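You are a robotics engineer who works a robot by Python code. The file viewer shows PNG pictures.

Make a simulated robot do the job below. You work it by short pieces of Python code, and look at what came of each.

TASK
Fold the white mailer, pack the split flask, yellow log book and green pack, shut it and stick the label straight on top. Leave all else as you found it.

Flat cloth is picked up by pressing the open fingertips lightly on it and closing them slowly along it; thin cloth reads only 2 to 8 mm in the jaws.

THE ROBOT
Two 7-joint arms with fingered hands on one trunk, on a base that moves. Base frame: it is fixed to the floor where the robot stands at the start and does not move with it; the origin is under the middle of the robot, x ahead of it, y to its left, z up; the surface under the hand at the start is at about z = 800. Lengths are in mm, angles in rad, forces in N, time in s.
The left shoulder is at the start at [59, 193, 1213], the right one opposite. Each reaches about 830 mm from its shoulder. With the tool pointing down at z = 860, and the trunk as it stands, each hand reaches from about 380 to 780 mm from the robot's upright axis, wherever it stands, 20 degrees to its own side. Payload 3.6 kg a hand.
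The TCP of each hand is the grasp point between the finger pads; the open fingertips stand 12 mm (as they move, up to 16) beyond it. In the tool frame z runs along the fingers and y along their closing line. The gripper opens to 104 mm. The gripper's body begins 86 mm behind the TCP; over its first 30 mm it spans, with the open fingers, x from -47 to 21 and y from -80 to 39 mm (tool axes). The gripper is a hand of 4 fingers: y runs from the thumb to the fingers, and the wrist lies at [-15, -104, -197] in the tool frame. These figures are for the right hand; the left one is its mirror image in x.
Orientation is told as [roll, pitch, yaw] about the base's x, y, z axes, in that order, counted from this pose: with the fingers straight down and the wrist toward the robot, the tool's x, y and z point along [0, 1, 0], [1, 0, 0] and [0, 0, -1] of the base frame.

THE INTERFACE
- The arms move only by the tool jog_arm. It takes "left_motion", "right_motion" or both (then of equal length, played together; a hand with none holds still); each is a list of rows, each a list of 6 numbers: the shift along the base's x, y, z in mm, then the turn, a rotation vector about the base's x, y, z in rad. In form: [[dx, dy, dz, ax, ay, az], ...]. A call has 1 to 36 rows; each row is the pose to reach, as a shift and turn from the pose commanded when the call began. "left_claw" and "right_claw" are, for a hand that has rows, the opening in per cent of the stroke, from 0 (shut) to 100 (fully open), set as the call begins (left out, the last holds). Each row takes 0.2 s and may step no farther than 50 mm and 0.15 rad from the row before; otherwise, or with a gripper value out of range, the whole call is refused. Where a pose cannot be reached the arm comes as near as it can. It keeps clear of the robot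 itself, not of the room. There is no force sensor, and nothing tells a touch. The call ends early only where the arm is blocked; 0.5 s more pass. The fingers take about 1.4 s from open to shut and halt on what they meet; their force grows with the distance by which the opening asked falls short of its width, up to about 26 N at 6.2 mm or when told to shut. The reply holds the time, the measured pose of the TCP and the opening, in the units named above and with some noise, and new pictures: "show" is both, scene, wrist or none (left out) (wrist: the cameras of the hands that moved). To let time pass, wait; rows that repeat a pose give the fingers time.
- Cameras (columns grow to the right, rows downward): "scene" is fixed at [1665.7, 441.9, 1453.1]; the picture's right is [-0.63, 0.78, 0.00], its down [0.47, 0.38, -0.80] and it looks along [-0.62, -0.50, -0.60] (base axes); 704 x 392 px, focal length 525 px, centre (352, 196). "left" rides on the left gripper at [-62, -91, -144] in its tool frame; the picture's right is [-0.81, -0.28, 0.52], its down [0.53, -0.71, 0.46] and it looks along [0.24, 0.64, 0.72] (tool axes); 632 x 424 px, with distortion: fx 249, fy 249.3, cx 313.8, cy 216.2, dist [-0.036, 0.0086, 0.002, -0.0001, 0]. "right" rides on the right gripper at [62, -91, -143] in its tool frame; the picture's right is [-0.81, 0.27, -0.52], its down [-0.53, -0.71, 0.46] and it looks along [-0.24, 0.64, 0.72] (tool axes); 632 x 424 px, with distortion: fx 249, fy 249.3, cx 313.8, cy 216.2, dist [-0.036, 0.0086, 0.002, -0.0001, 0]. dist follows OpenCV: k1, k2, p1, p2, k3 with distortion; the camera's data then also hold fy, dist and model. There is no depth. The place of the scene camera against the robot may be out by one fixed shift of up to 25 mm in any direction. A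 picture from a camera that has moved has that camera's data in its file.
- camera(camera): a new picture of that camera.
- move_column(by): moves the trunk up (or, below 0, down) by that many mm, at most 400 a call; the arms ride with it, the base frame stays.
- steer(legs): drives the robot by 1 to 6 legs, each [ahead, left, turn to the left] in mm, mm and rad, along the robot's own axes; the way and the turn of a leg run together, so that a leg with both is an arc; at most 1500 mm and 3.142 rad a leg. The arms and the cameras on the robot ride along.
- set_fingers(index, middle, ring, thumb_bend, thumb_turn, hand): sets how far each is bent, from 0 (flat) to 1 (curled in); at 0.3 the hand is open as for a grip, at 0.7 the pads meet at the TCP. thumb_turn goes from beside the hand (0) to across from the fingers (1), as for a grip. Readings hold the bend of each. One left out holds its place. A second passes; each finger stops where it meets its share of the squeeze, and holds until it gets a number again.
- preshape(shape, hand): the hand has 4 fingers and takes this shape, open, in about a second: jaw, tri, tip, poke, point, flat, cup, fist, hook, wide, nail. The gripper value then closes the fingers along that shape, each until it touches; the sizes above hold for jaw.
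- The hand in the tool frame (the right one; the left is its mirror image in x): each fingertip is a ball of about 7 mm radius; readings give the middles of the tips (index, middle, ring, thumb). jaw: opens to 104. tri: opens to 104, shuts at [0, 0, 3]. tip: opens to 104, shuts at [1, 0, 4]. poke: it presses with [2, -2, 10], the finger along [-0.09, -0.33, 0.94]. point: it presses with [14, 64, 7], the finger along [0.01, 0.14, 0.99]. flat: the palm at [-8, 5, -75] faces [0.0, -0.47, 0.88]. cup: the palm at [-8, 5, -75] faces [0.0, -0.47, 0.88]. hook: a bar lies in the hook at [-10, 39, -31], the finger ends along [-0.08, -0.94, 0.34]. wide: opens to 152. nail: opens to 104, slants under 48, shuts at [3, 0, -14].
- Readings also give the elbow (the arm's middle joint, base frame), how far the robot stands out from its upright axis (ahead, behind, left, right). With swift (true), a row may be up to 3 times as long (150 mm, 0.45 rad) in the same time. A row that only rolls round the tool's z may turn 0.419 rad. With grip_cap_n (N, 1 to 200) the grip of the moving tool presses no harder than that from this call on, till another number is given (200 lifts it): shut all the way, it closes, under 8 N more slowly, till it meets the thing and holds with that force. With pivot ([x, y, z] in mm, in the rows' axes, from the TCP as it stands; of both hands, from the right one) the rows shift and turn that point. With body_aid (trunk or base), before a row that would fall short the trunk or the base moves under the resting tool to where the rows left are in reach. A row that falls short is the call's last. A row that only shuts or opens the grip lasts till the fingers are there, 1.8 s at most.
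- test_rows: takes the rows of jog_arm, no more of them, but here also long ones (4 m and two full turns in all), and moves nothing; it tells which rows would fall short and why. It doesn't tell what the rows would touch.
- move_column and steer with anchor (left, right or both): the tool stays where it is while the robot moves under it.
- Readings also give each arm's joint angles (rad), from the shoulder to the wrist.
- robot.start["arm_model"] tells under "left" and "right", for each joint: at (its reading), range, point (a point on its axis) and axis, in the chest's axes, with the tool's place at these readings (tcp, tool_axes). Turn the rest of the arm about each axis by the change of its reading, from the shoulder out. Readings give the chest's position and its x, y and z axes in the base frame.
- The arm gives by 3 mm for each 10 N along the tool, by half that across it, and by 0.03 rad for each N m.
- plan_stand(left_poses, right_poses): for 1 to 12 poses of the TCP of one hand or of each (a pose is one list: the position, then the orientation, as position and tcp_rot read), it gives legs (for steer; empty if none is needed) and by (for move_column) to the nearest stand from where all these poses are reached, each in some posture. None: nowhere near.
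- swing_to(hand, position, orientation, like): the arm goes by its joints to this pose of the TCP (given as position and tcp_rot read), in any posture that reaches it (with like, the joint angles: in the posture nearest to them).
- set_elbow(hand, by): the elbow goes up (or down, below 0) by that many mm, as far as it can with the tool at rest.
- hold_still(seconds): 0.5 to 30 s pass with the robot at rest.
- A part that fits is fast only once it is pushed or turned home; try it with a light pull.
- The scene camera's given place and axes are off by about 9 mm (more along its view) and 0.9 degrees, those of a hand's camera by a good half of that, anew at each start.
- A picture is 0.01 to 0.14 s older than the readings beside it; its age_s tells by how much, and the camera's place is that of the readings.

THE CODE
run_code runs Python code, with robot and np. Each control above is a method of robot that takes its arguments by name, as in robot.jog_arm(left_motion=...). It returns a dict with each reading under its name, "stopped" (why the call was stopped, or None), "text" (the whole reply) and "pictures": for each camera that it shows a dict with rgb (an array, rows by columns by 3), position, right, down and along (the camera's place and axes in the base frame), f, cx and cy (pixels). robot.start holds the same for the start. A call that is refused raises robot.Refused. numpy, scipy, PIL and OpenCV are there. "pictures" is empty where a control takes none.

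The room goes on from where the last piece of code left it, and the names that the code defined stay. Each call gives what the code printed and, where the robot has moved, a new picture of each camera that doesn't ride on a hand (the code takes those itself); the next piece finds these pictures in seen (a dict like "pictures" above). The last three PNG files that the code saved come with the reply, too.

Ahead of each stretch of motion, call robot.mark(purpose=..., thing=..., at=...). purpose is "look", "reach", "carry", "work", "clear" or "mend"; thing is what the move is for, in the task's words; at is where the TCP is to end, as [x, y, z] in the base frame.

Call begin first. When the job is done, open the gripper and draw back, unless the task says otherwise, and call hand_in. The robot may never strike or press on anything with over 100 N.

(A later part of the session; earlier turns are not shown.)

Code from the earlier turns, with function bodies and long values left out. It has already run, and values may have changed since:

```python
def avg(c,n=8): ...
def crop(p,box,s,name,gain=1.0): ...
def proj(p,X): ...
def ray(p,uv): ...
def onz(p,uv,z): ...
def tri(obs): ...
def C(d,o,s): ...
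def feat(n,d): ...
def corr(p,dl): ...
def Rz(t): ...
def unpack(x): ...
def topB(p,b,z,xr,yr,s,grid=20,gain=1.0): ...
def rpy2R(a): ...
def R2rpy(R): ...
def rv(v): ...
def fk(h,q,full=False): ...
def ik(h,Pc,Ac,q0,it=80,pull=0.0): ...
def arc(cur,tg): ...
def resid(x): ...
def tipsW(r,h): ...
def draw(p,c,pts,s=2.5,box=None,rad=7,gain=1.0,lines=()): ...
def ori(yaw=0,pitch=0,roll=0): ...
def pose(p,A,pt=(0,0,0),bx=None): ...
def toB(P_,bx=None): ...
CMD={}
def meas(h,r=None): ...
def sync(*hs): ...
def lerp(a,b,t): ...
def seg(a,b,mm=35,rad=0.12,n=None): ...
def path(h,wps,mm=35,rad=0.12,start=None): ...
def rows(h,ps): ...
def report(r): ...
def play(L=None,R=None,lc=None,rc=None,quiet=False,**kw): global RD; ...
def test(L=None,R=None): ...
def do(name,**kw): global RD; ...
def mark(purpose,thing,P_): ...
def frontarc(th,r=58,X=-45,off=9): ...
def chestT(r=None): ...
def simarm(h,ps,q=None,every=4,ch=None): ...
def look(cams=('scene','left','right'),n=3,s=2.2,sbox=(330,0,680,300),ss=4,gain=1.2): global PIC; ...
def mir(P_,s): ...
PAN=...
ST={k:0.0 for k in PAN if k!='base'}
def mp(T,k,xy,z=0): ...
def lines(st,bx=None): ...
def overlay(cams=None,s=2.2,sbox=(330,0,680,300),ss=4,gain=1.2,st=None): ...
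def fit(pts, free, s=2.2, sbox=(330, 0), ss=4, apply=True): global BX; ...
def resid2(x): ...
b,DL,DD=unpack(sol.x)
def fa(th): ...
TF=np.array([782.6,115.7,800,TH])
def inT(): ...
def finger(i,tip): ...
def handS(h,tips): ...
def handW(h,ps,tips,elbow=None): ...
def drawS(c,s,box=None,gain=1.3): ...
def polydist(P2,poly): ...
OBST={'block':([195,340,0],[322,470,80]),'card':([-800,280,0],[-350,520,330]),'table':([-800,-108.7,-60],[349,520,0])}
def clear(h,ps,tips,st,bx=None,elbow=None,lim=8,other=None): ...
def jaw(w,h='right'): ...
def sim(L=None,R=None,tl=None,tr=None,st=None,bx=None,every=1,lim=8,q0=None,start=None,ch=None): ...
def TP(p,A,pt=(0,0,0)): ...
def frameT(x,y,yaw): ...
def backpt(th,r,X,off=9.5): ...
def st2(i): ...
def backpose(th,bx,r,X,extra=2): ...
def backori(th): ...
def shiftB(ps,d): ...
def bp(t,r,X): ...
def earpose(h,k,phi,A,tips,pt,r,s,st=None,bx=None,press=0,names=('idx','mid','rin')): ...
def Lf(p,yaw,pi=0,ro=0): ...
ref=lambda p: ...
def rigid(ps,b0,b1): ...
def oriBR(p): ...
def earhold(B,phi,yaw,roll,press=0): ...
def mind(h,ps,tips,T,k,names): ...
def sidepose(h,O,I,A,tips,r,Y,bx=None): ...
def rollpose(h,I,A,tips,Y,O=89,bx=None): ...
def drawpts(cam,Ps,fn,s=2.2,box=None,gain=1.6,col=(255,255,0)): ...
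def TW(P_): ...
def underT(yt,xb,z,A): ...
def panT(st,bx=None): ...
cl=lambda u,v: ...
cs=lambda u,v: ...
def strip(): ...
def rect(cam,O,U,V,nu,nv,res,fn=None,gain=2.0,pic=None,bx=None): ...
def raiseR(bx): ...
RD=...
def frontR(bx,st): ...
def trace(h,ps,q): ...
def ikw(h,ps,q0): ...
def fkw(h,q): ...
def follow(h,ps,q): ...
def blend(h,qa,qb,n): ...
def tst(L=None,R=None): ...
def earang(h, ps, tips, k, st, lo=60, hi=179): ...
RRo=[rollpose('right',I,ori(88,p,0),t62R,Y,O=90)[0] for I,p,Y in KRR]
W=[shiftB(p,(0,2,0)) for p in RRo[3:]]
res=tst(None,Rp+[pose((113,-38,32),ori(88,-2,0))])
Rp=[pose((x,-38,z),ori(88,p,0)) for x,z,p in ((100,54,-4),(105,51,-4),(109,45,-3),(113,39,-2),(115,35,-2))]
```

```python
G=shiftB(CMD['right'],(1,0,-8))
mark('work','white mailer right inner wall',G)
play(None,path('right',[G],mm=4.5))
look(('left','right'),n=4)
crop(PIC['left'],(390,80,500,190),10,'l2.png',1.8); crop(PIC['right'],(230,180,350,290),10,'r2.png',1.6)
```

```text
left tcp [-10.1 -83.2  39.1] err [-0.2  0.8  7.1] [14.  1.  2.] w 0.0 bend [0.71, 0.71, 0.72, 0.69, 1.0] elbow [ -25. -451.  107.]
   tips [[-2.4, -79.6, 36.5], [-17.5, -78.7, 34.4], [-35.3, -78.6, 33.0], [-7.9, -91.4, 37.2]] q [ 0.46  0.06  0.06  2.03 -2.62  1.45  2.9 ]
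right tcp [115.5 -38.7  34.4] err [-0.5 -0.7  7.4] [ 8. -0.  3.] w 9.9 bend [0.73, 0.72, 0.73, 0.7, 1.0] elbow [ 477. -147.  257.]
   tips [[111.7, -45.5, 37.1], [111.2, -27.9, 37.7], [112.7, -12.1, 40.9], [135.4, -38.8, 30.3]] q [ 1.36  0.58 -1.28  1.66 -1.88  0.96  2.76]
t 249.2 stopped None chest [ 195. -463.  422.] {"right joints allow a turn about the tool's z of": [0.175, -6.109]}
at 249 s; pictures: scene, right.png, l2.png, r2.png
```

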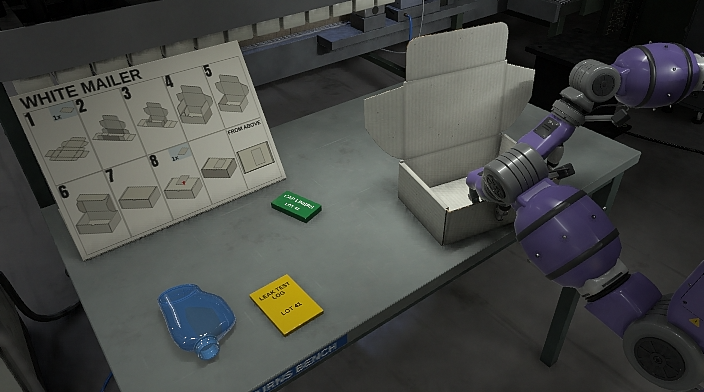

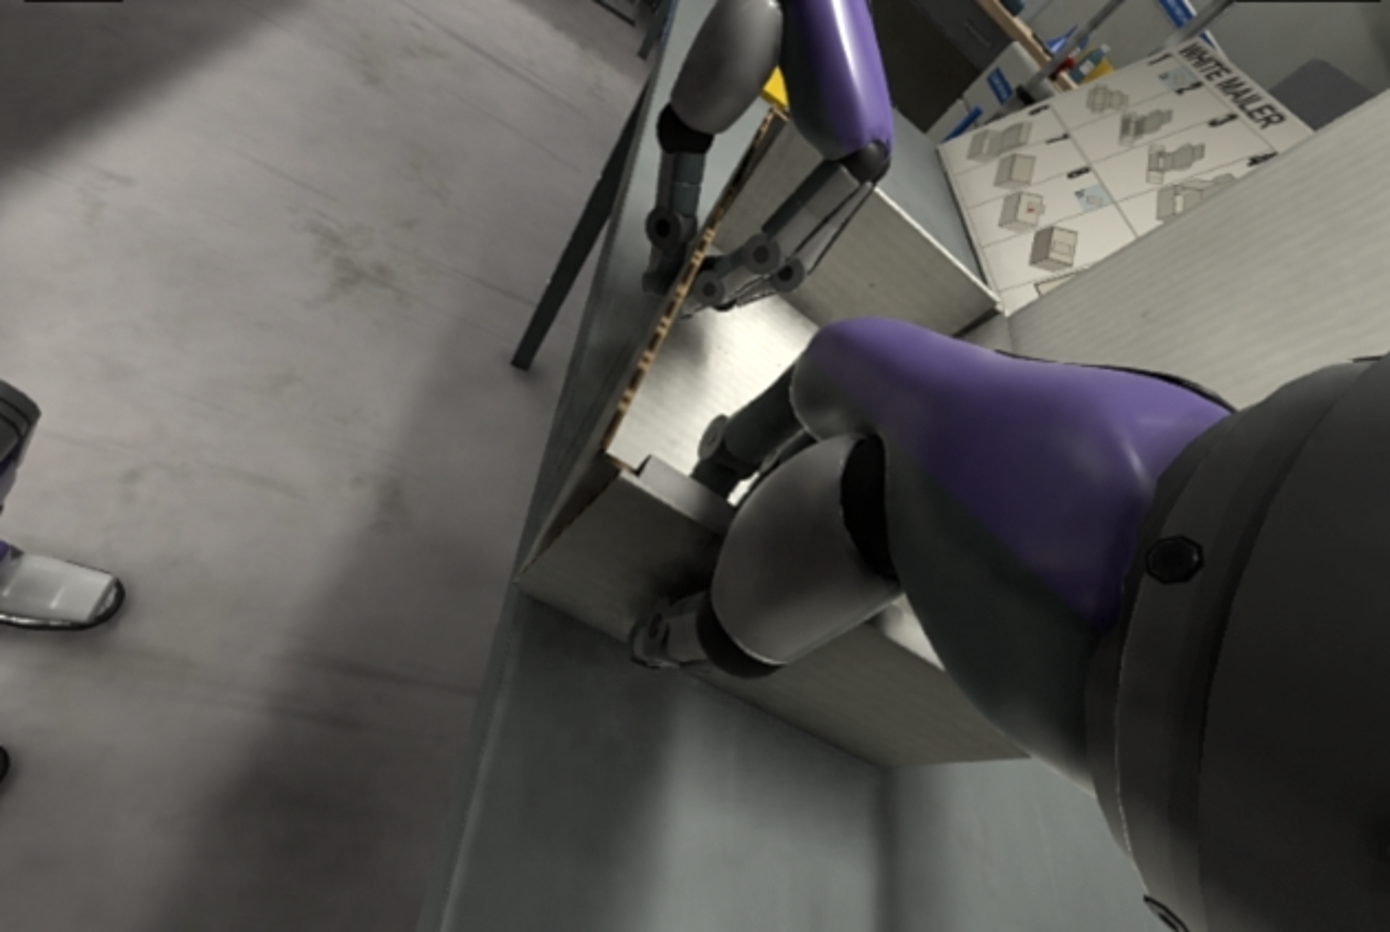

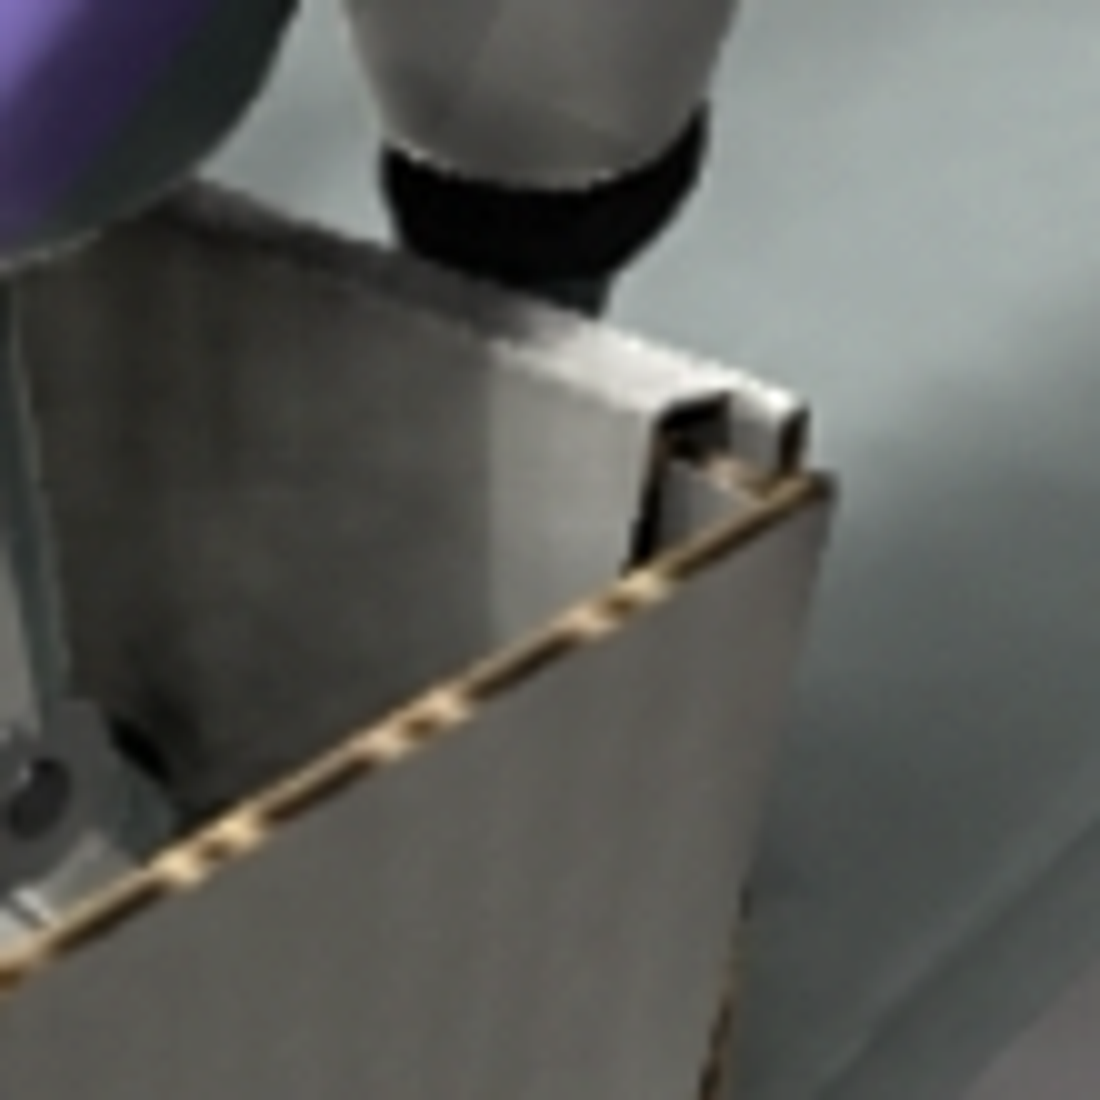

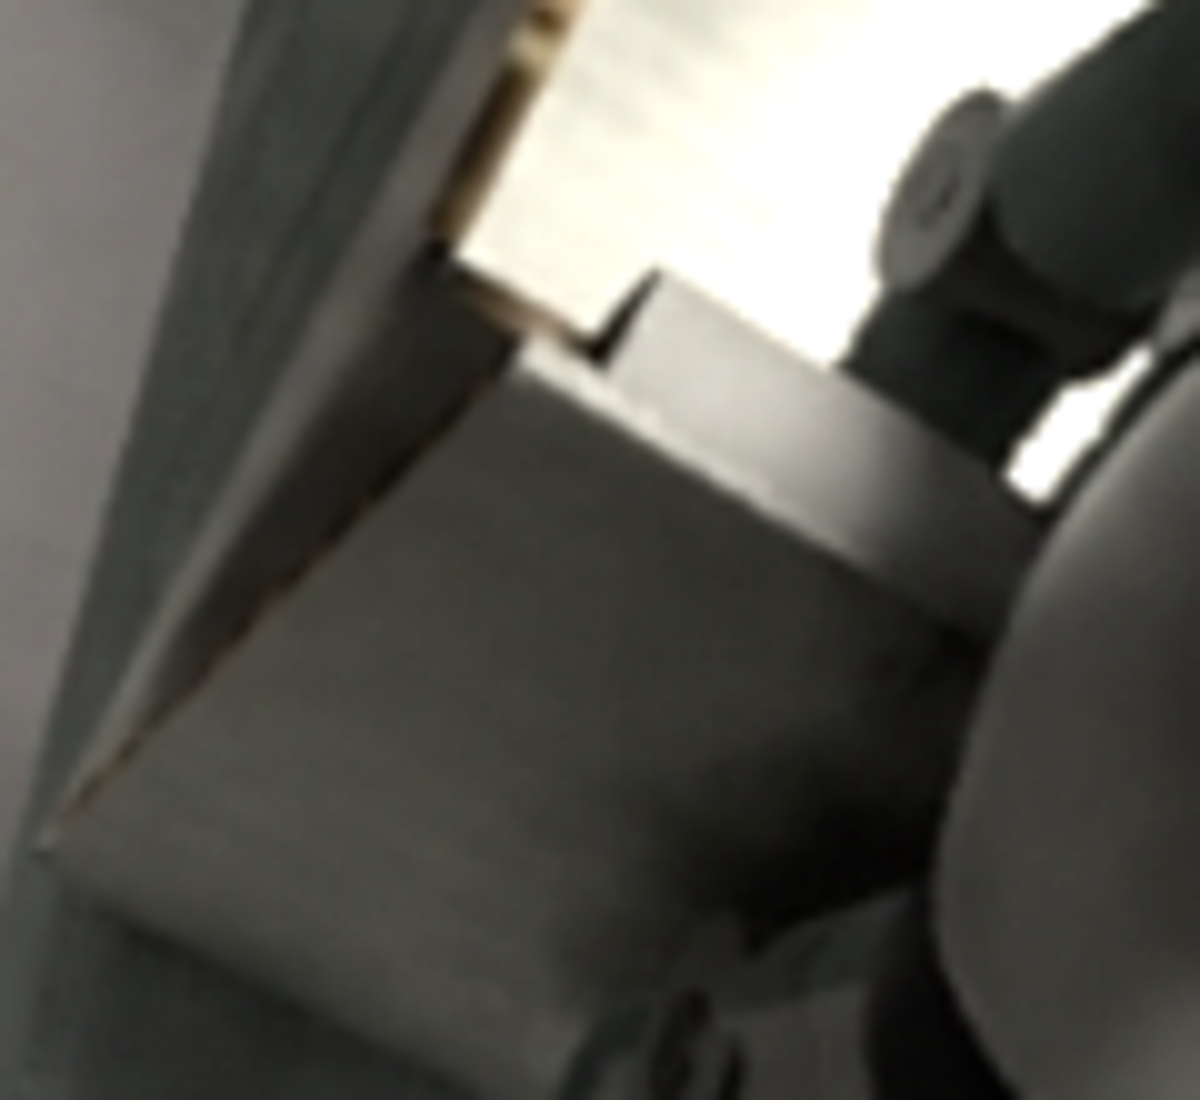

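```python
look(sbox=(260,0,610,320))
report(RD)
print(PAN); print(OBST)
```

```text
left tcp [-10.1 -83.2  39.1] err [-0.2  0.8  7.1] [14.  1.  2.] w 0.0 bend [0.71, 0.71, 0.72, 0.69, 1.0] elbow [ -25. -451.  107.]
   tips [[-2.4, -79.6, 36.5], [-17.5, -78.7, 34.4], [-35.3, -78.6, 33.0], [-7.9, -91.4, 37.2]] q [ 0.46  0.06  0.06  2.03 -2.62  1.45  2.9 ]
right tcp [115.5 -38.7  34.4] err [-0.5 -0.7  7.4] [ 8. -0.  3.] w 9.9 bend [0.73, 0.72, 0.73, 0.7, 1.0] elbow [ 477. -147.  257.]
   tips [[111.7, -45.5, 37.1], [111.2, -27.9, 37.7], [112.7, -12.1, 40.9], [135.4, -38.8, 30.3]] q [ 1.36  0.58 -1.28  1.66 -1.88  0.96  2.76]
t 249.2 stopped None chest [ 195. -463.  422.] {"right joints allow a turn about the tool's z of": [0.175, -6.109]}
{'base': (None, None, None, [(-126.3, -82.0), (126.3, -82.0), (126.3, 82.0), (-126.3, 82.0)]), 'F': ('base', (0, -82.0), (-1, 0), [(-123.2, -82.0), (123.2, -82.0), (123.2, -164.8), (-123.2, -164.8)]), 'B': ('base', (0, 82.0), (1, 0), [(-123.2, 82.0), (123.2, 82.0), (123.2, 165), (-123.2, 165)]), 'L': ('B', (0, 165), (1, 0), [(-116.5, 165), (116.5, 165), (116.5, 325), (-116.5, 325)]), 'T': ('L', (0, 325), (1, 0), [(-111, 325), (111, 325), (111, 386), (107, 397), (96, 401.5), (-96, 401.5), (-107, 397), (-111, 386)]), 'EBr': ('B', (123.2, 0), (0, -1), [(123.2, 84.5), (196, 85), (200.8, 89), (200.8, 146.8), (175.1, 159.5), (123.2, 163)]), 'EFr': ('F', (123.2, 0), (0, -1), [(123.2, -84.5), (196, -85), (200.8, -89), (200.8, -146.8), (175.1, -159.5), (123.2, -163)]), 'Or': ('base', (126.3, 0), (0, -1), [(126.3, -83), (210, -83), (210, 83), (126.3, 83)]), 'Gr': ('Or', (210, 0), (0, -1), [(210, -79.7), (215.8, -79.5), (215.8, 79.5), (210, 79.7)]), 'Ir': ('Gr', (215.8, 0), (0, -1), [(215.8, -79.5), (297.5, -75.8), (297.5, 75.8), (215.8, 79.5)]), 'Wr':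 ('L', (116.5, 0), (0, -1), [(116.5, 167), (132, 170), (148, 180), (163, 196), (177, 215), (189.1, 235.4), (189.1, 291.9), (116.5, 318)]), 'EBl': ('B', (-123.2, 0), (0, 1), [(-123.2, 84.5), (-196, 85), (-200.8, 89), (-200.8, 146.8), (-175.1, 159.5), (-123.2, 163)]), 'EFl': ('F', (-123.2, 0), (0, 1), [(-123.2, -84.5), (-196, -85), (-200.8, -89), (-200.8, -146.8), (-175.1, -159.5), (-123.2, -163)]), 'Ol': ('base', (-126.3, 0), (0, 1), [(-126.3, -83), (-210, -83), (-210, 83), (-126.3, 83)]), 'Gl': ('Ol', (-210, 0), (0, 1), [(-210, -79.7), (-215.8, -79.5), (-215.8, 79.5), (-210, 79.7)]), 'Il': ('Gl', (-215.8, 0), (0, 1), [(-215.8, -79.5), (-297.5, -75.8), (-297.5, 75.8), (-215.8, 79.5)]), 'Wl': ('L', (-116.5, 0), (0, 1), [(-116.5, 167), (-132, 170), (-148, 180), (-163, 196), (-177, 215), (-189.1, 235.4), (-189.1, 291.9), (-116.5, 318)])}
{'block': ([195, 340, 0], [322, 470, 80]), 'card': ([-800, 280, 0], [-350, 520, 330]), 'table': ([-800, -108.7, -60], [349, 520, 0])}
at 249 s; pictures: scene.png, left.png, right.png
```

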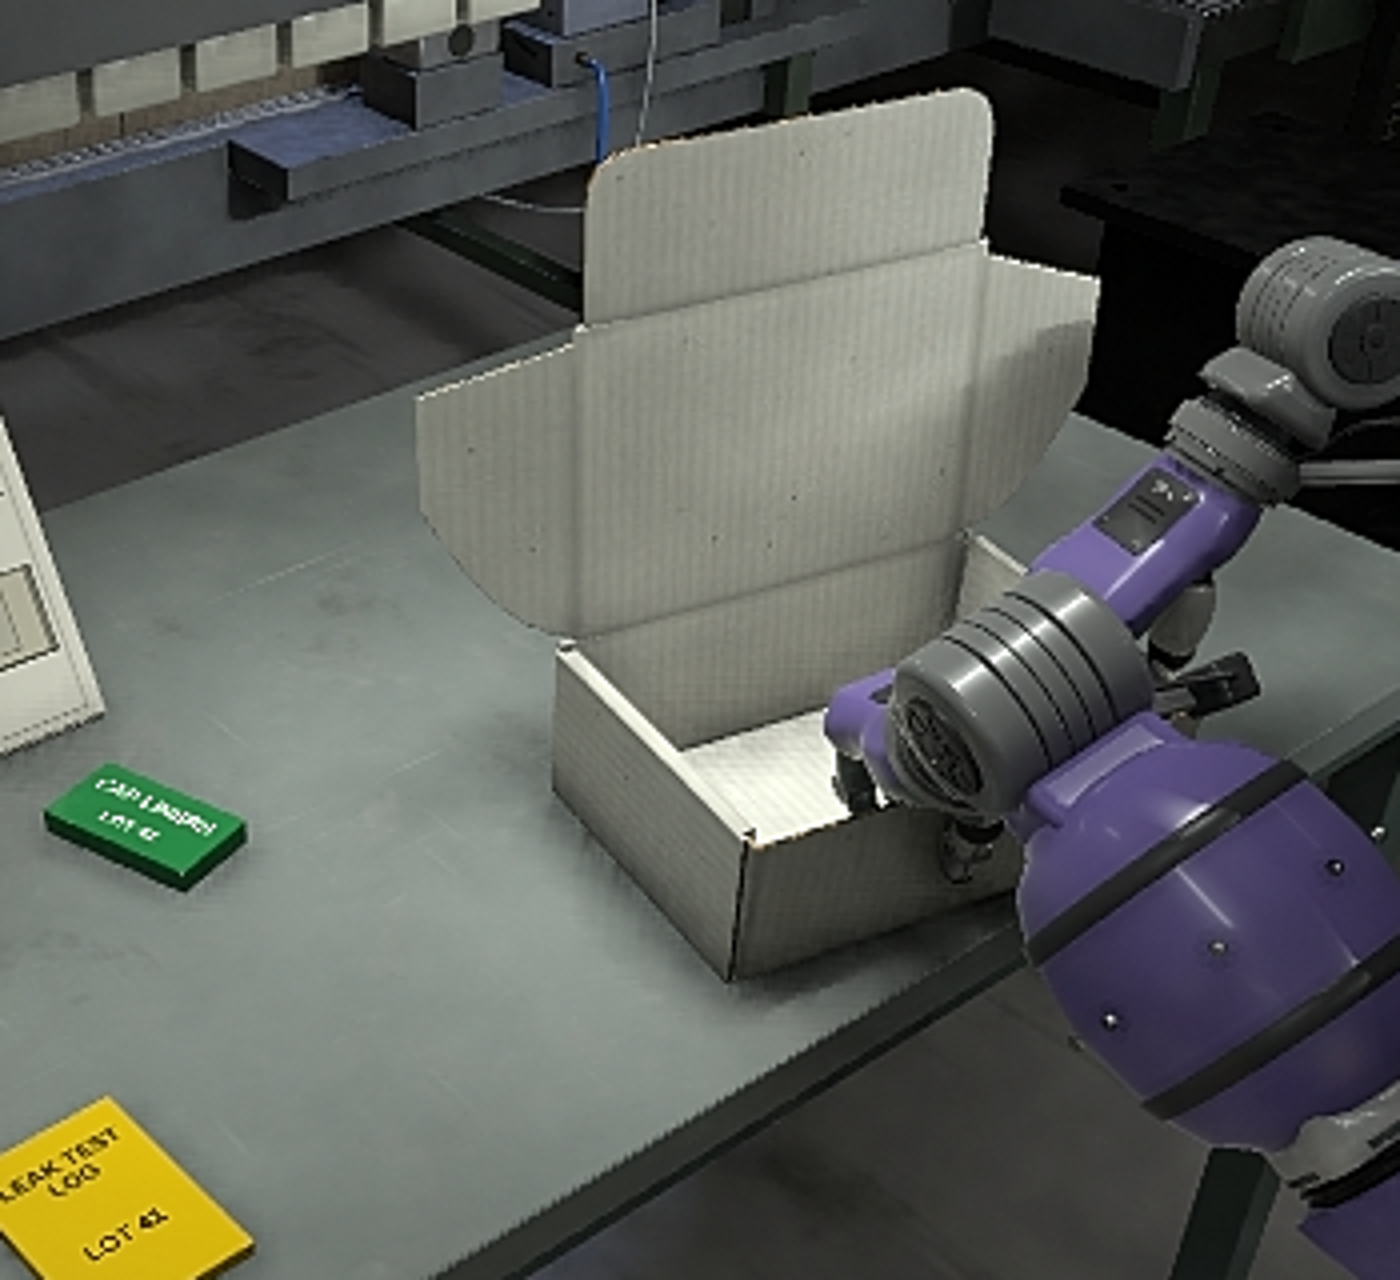

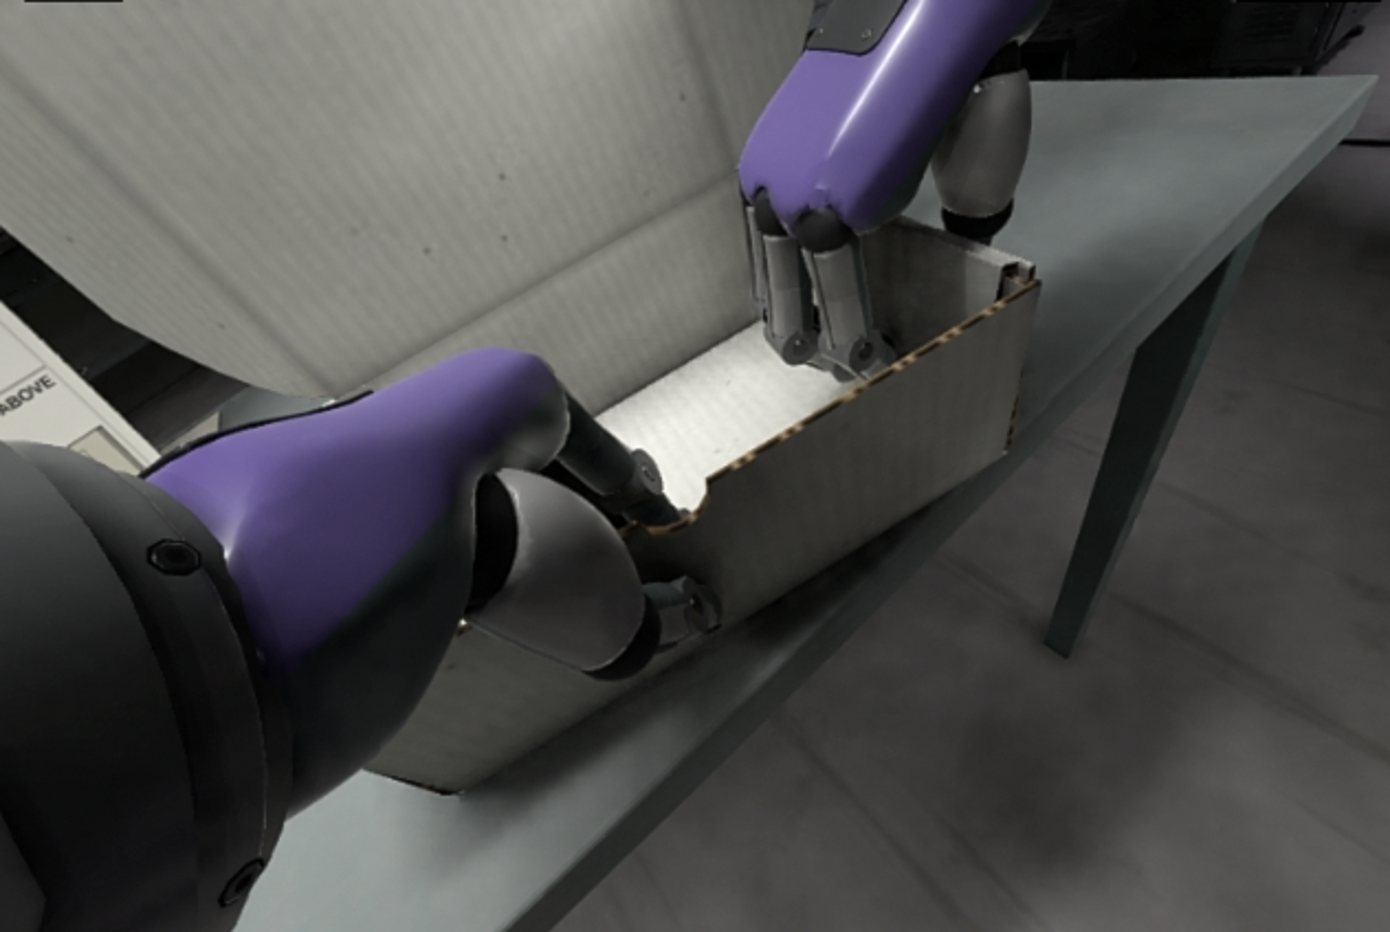

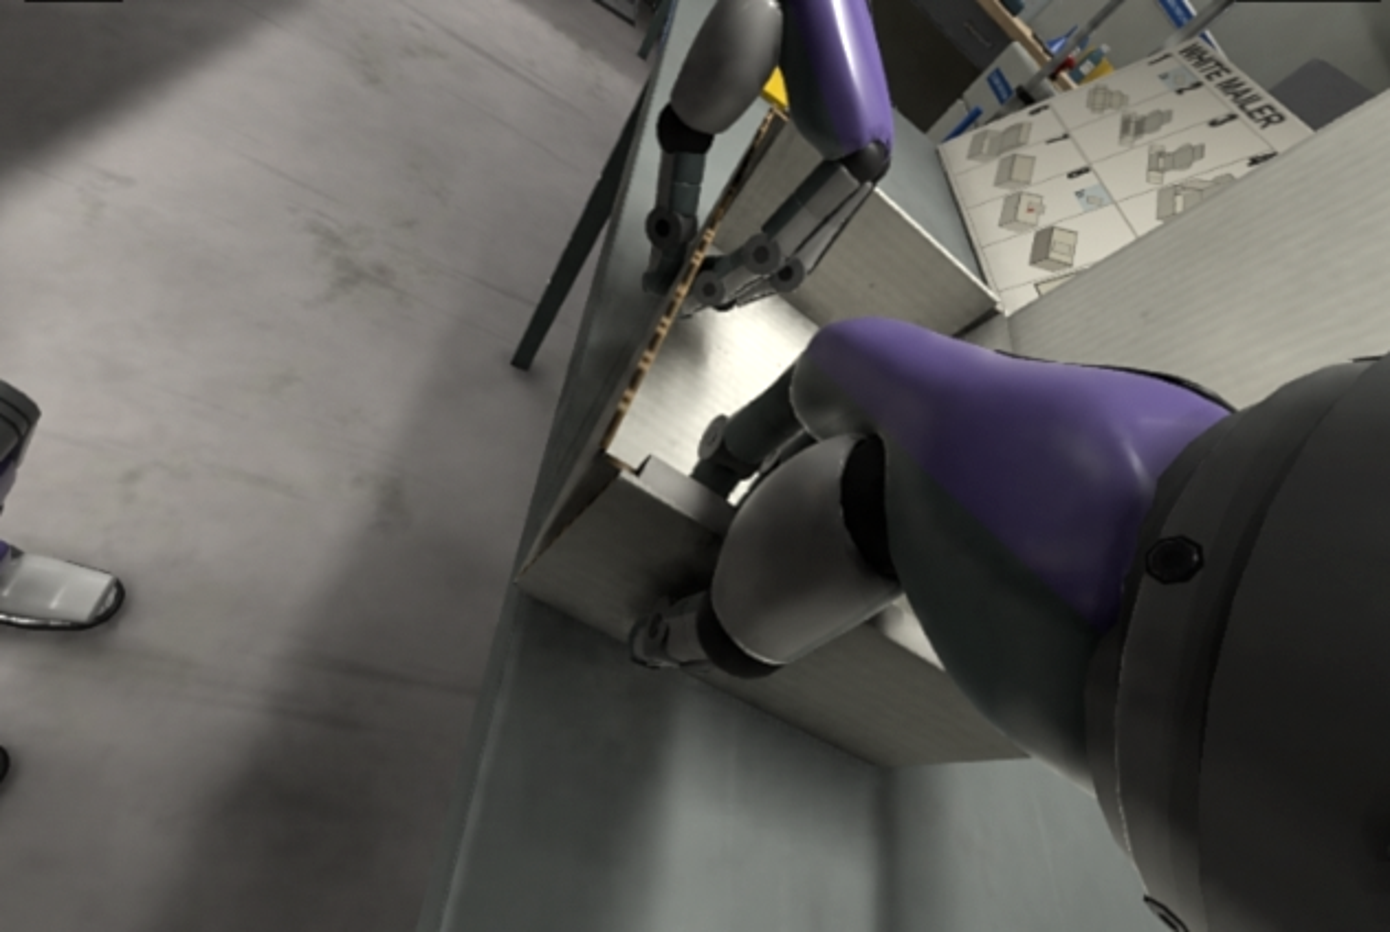

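```python
PIC['left']=avg('left',8); PIC['right']=avg('right',8); PIC['scene']=avg('scene',8)
crop(PIC['left'],(390,80,490,215),10,'a.png',1.6)
crop(PIC['right'],(225,170,350,300),10,'b.png',2.2)
crop(PIC['scene'],(385,120,530,255),9,'c.png',1.4)
```

```text
at 249 s; pictures: a.png, b.png, c.png
```

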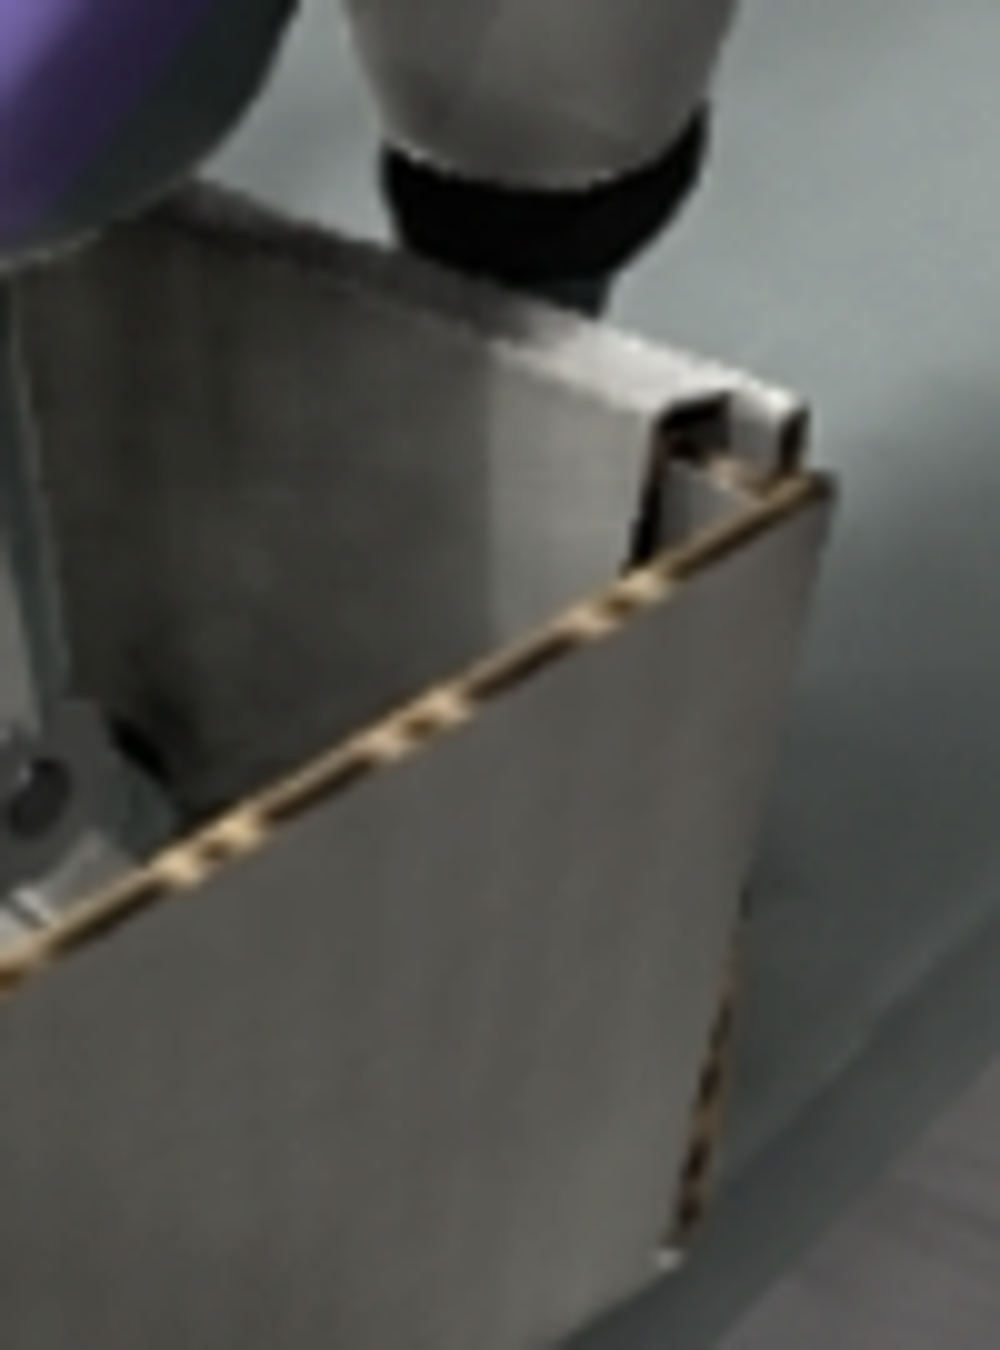

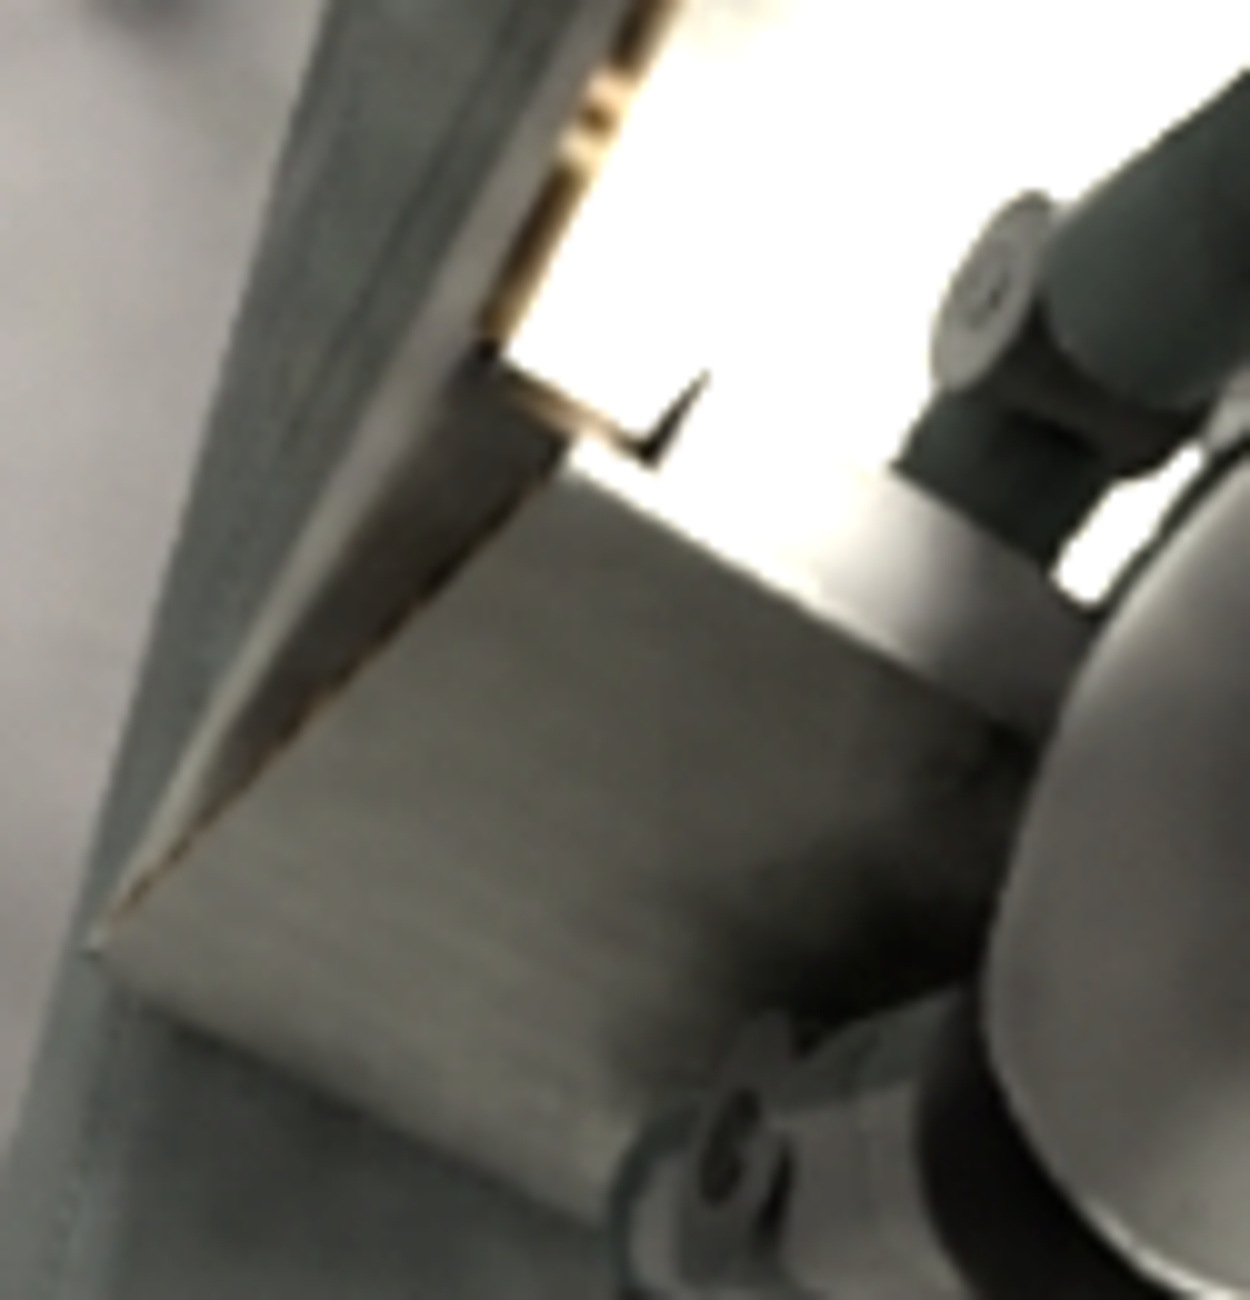

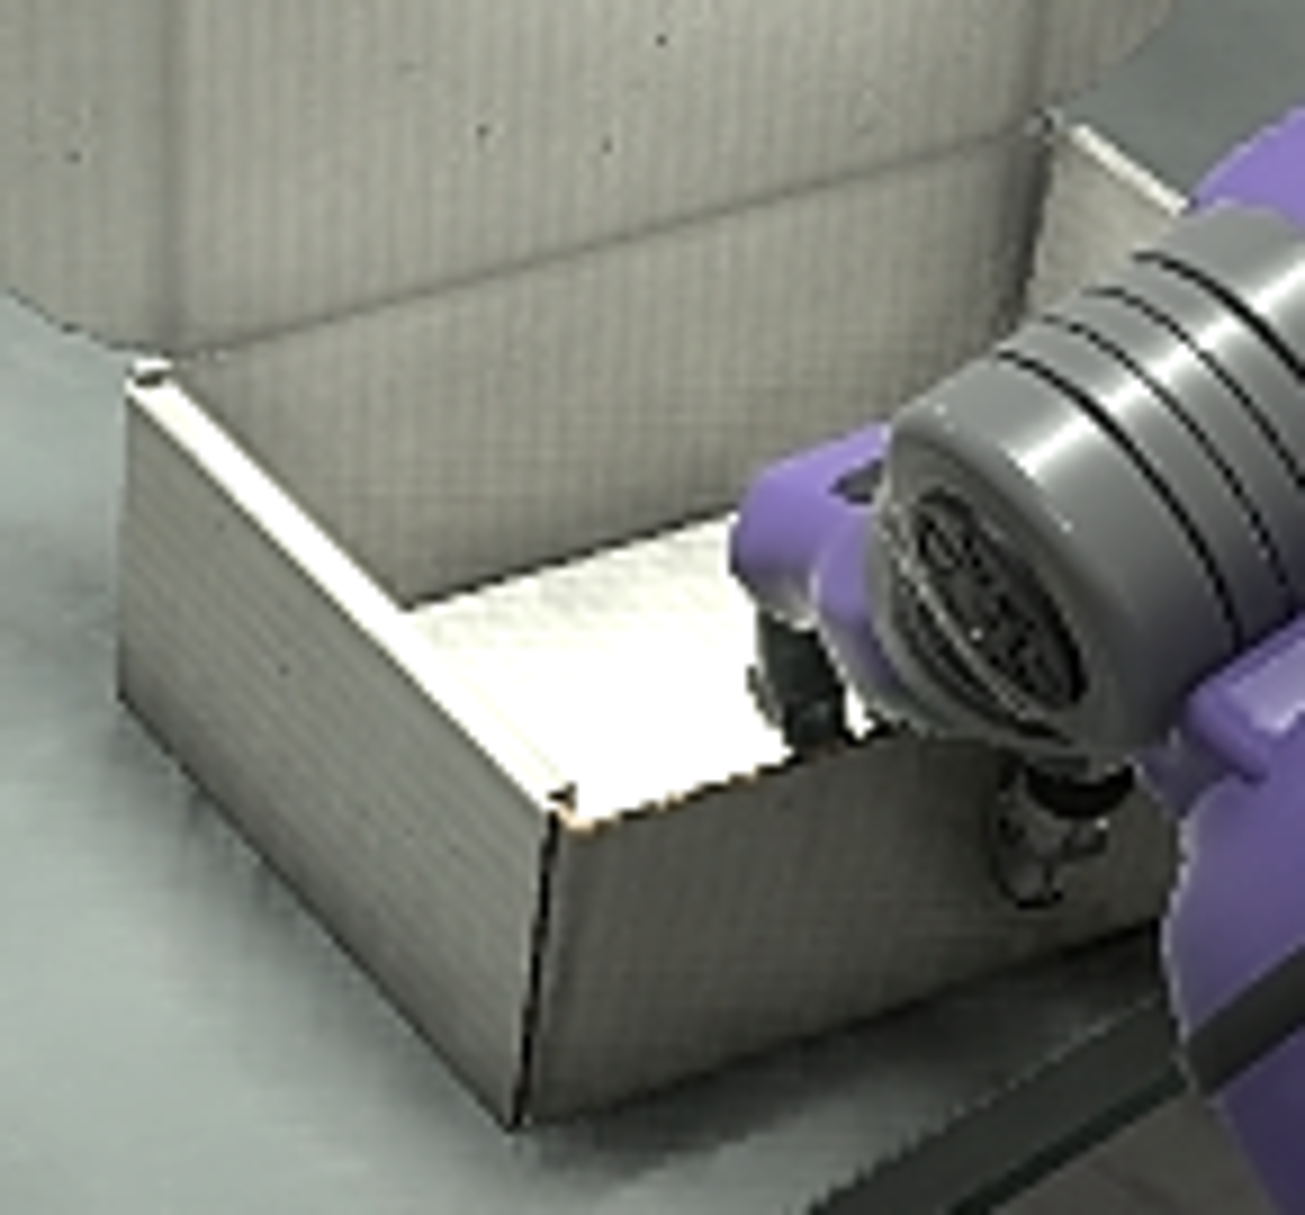

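```python
crop(PIC['scene'],(0,0,704,392),2,'a.png',1.2)
crop(PIC['scene'],(140,180,340,360),7,'b.png',1.2)
crop(PIC['right'],(415,10,605,150),7,'c.png',1.4)
print(RD['stands out'],RD['robot x, y, heading'],RD['trunk travel left (down, up)'])
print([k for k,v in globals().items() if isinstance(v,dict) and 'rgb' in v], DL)
import os; print(sorted(os.listdir('.')))
```

```text
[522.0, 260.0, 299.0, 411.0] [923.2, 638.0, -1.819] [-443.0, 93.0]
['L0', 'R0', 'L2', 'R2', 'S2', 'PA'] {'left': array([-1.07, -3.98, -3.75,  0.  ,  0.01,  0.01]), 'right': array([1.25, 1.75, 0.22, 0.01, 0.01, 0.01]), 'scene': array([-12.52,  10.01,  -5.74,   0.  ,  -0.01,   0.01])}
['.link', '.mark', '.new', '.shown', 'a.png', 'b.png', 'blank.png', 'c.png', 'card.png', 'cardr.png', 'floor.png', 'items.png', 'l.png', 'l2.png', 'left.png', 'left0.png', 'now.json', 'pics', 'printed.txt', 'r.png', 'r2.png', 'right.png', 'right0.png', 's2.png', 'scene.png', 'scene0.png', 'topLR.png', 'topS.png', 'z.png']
at 249 s; pictures: a.png, b.png, c.png
```

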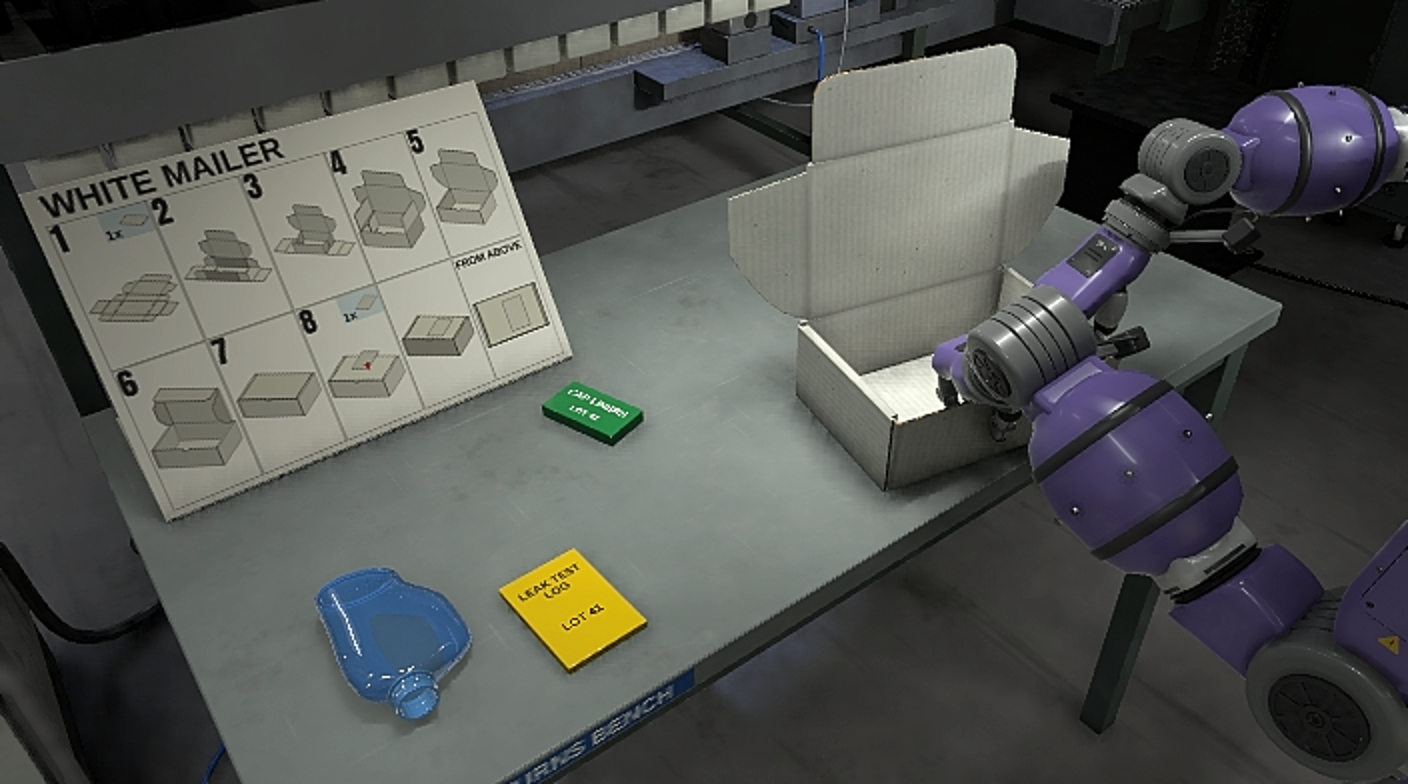

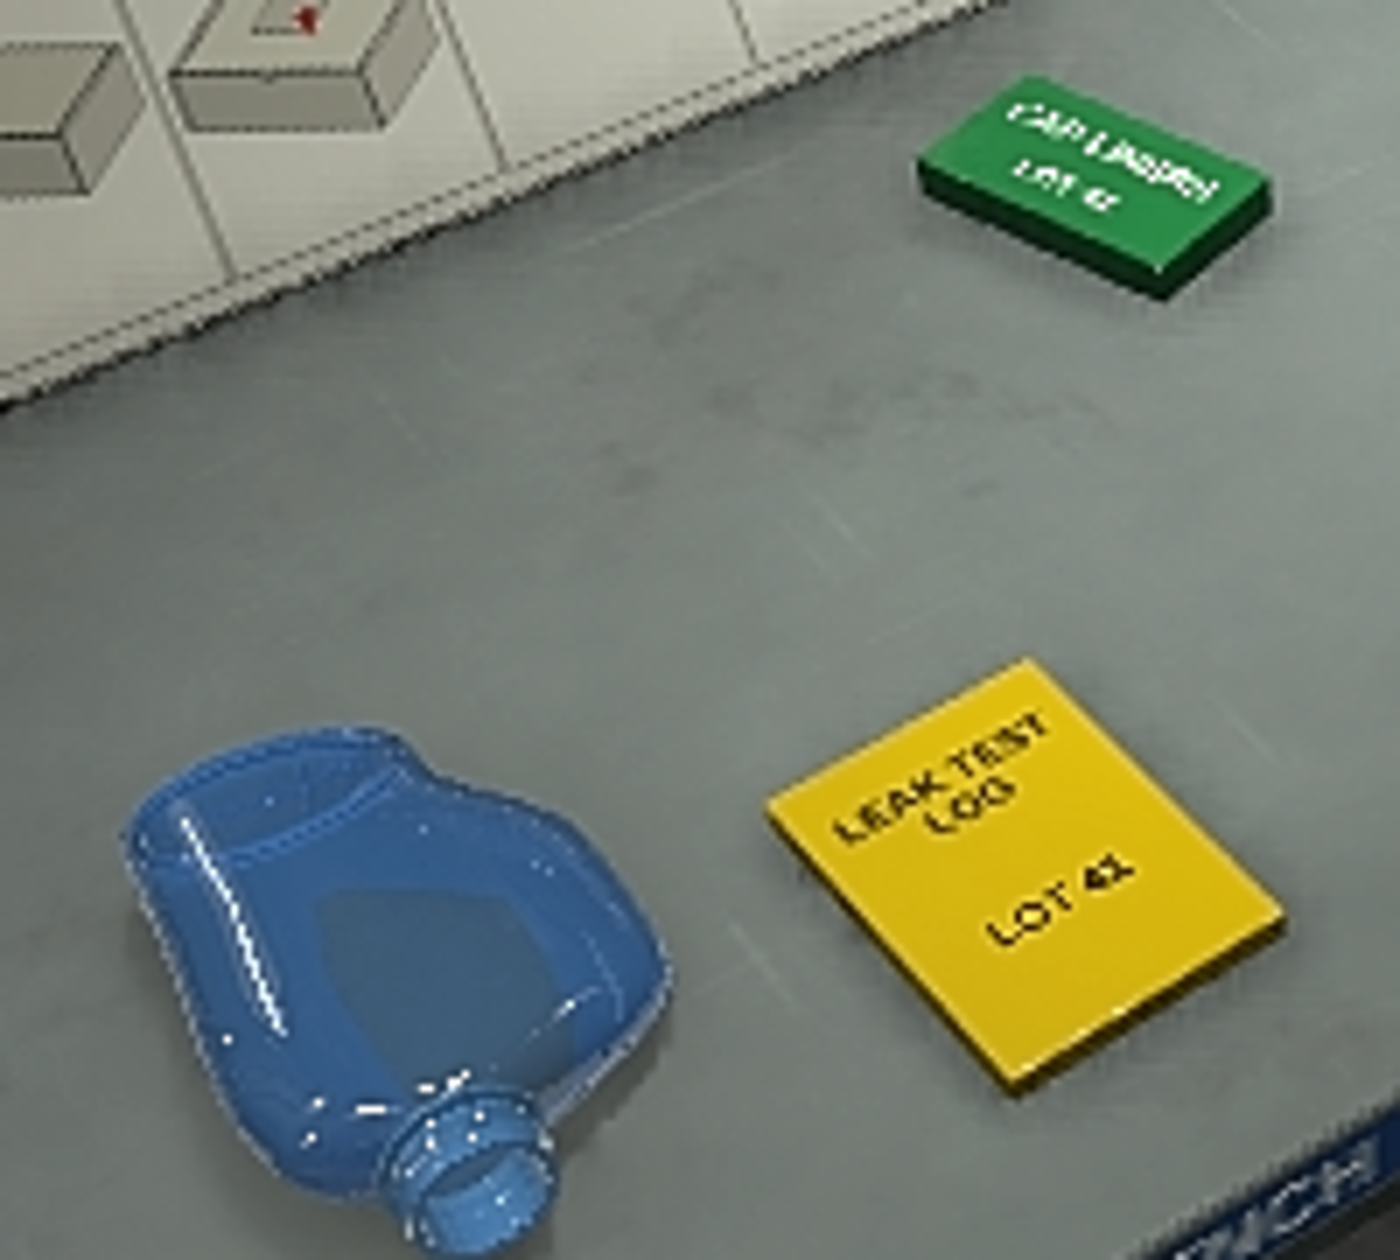

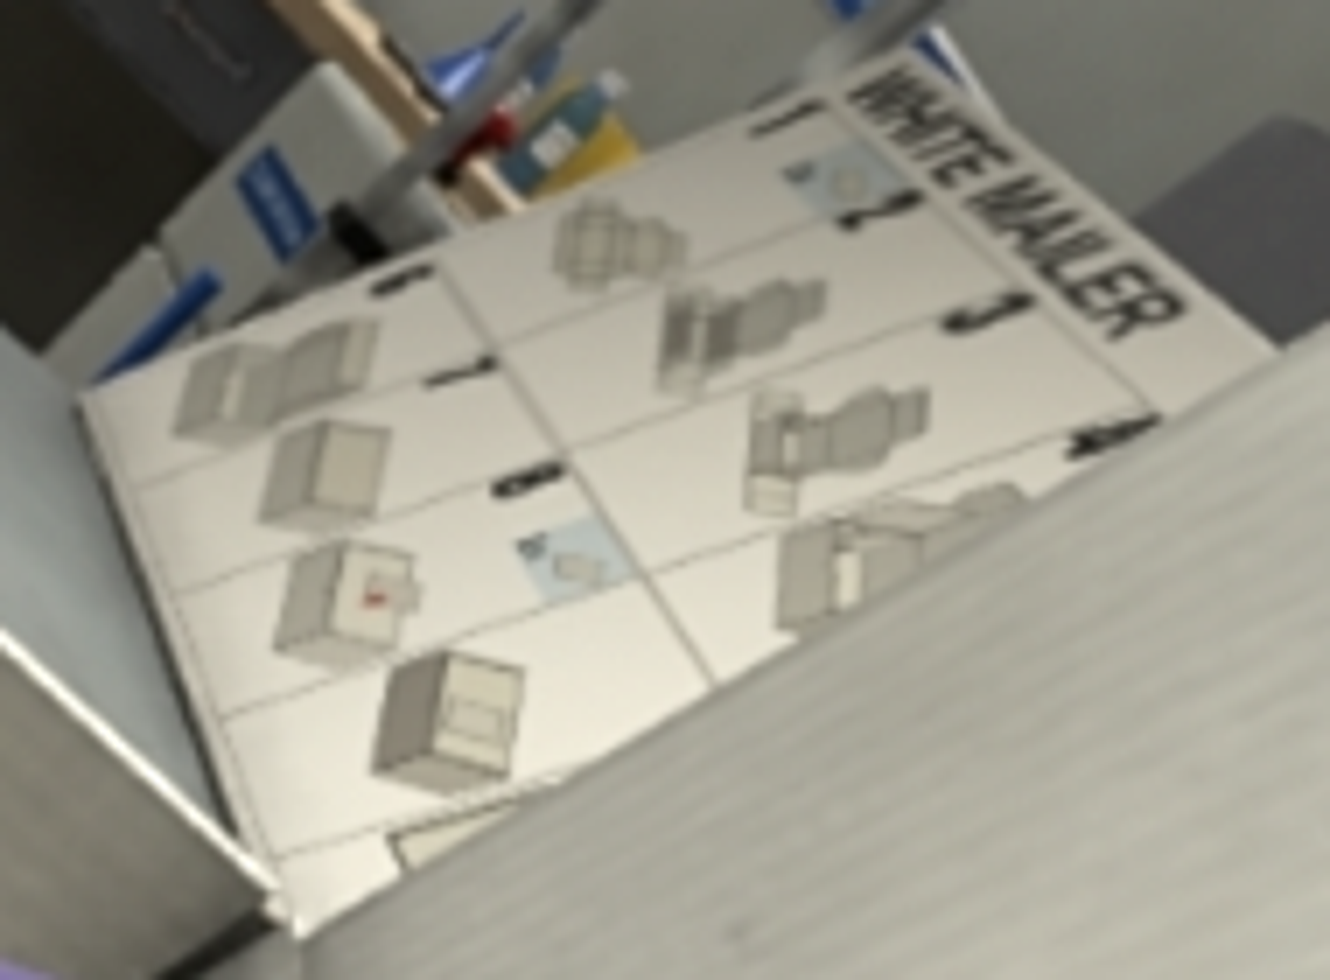

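```python
S=corr(PIC['scene'],DL['scene'])
def sT(u,v,z,box=(140,180),s=7): return toB(onz(S,np.array([u/s+box[0],v/s+box[1]]),800+z),TF)
for nm,pts,z in (('green top',[(918,158),(1030,73),(1271,180),(1160,270)],15),('green bot',[(920,188),(1163,303),(1273,210)],0),('yel top',[(765,806),(1029,655),(1287,916),(1015,1083)],7),('yel bot',[(767,824),(1017,1102),(1287,933)],0)):
    print(nm,[sT(u,v,z).round(1).tolist() for u,v in pts])
```

```text
green top [[-428.4, 231.5, 15.0], [-381.8, 247.0, 15.0], [-355.0, 161.0, 15.0], [-401.5, 146.6, 15.0]]
green bot [[-426.5, 236.8, 0.0], [-399.5, 150.0, 0.0], [-352.0, 165.6, 0.0]]
yel top [[-577.7, 45.3, 7.0], [-503.1, 49.7, 7.0], [-500.0, -56.9, 7.0], [-573.0, -59.4, 7.0]]
yel bot [[-577.7, 46.3, 0.0], [-572.9, -58.8, 0.0], [-499.6, -55.8, 0.0]]
at 249 s; pictures: none, as the robot has not moved
```

View /tmp/cardr.png

```text
The path /tmp/cardr.png does not exist. Please provide a valid path.
```

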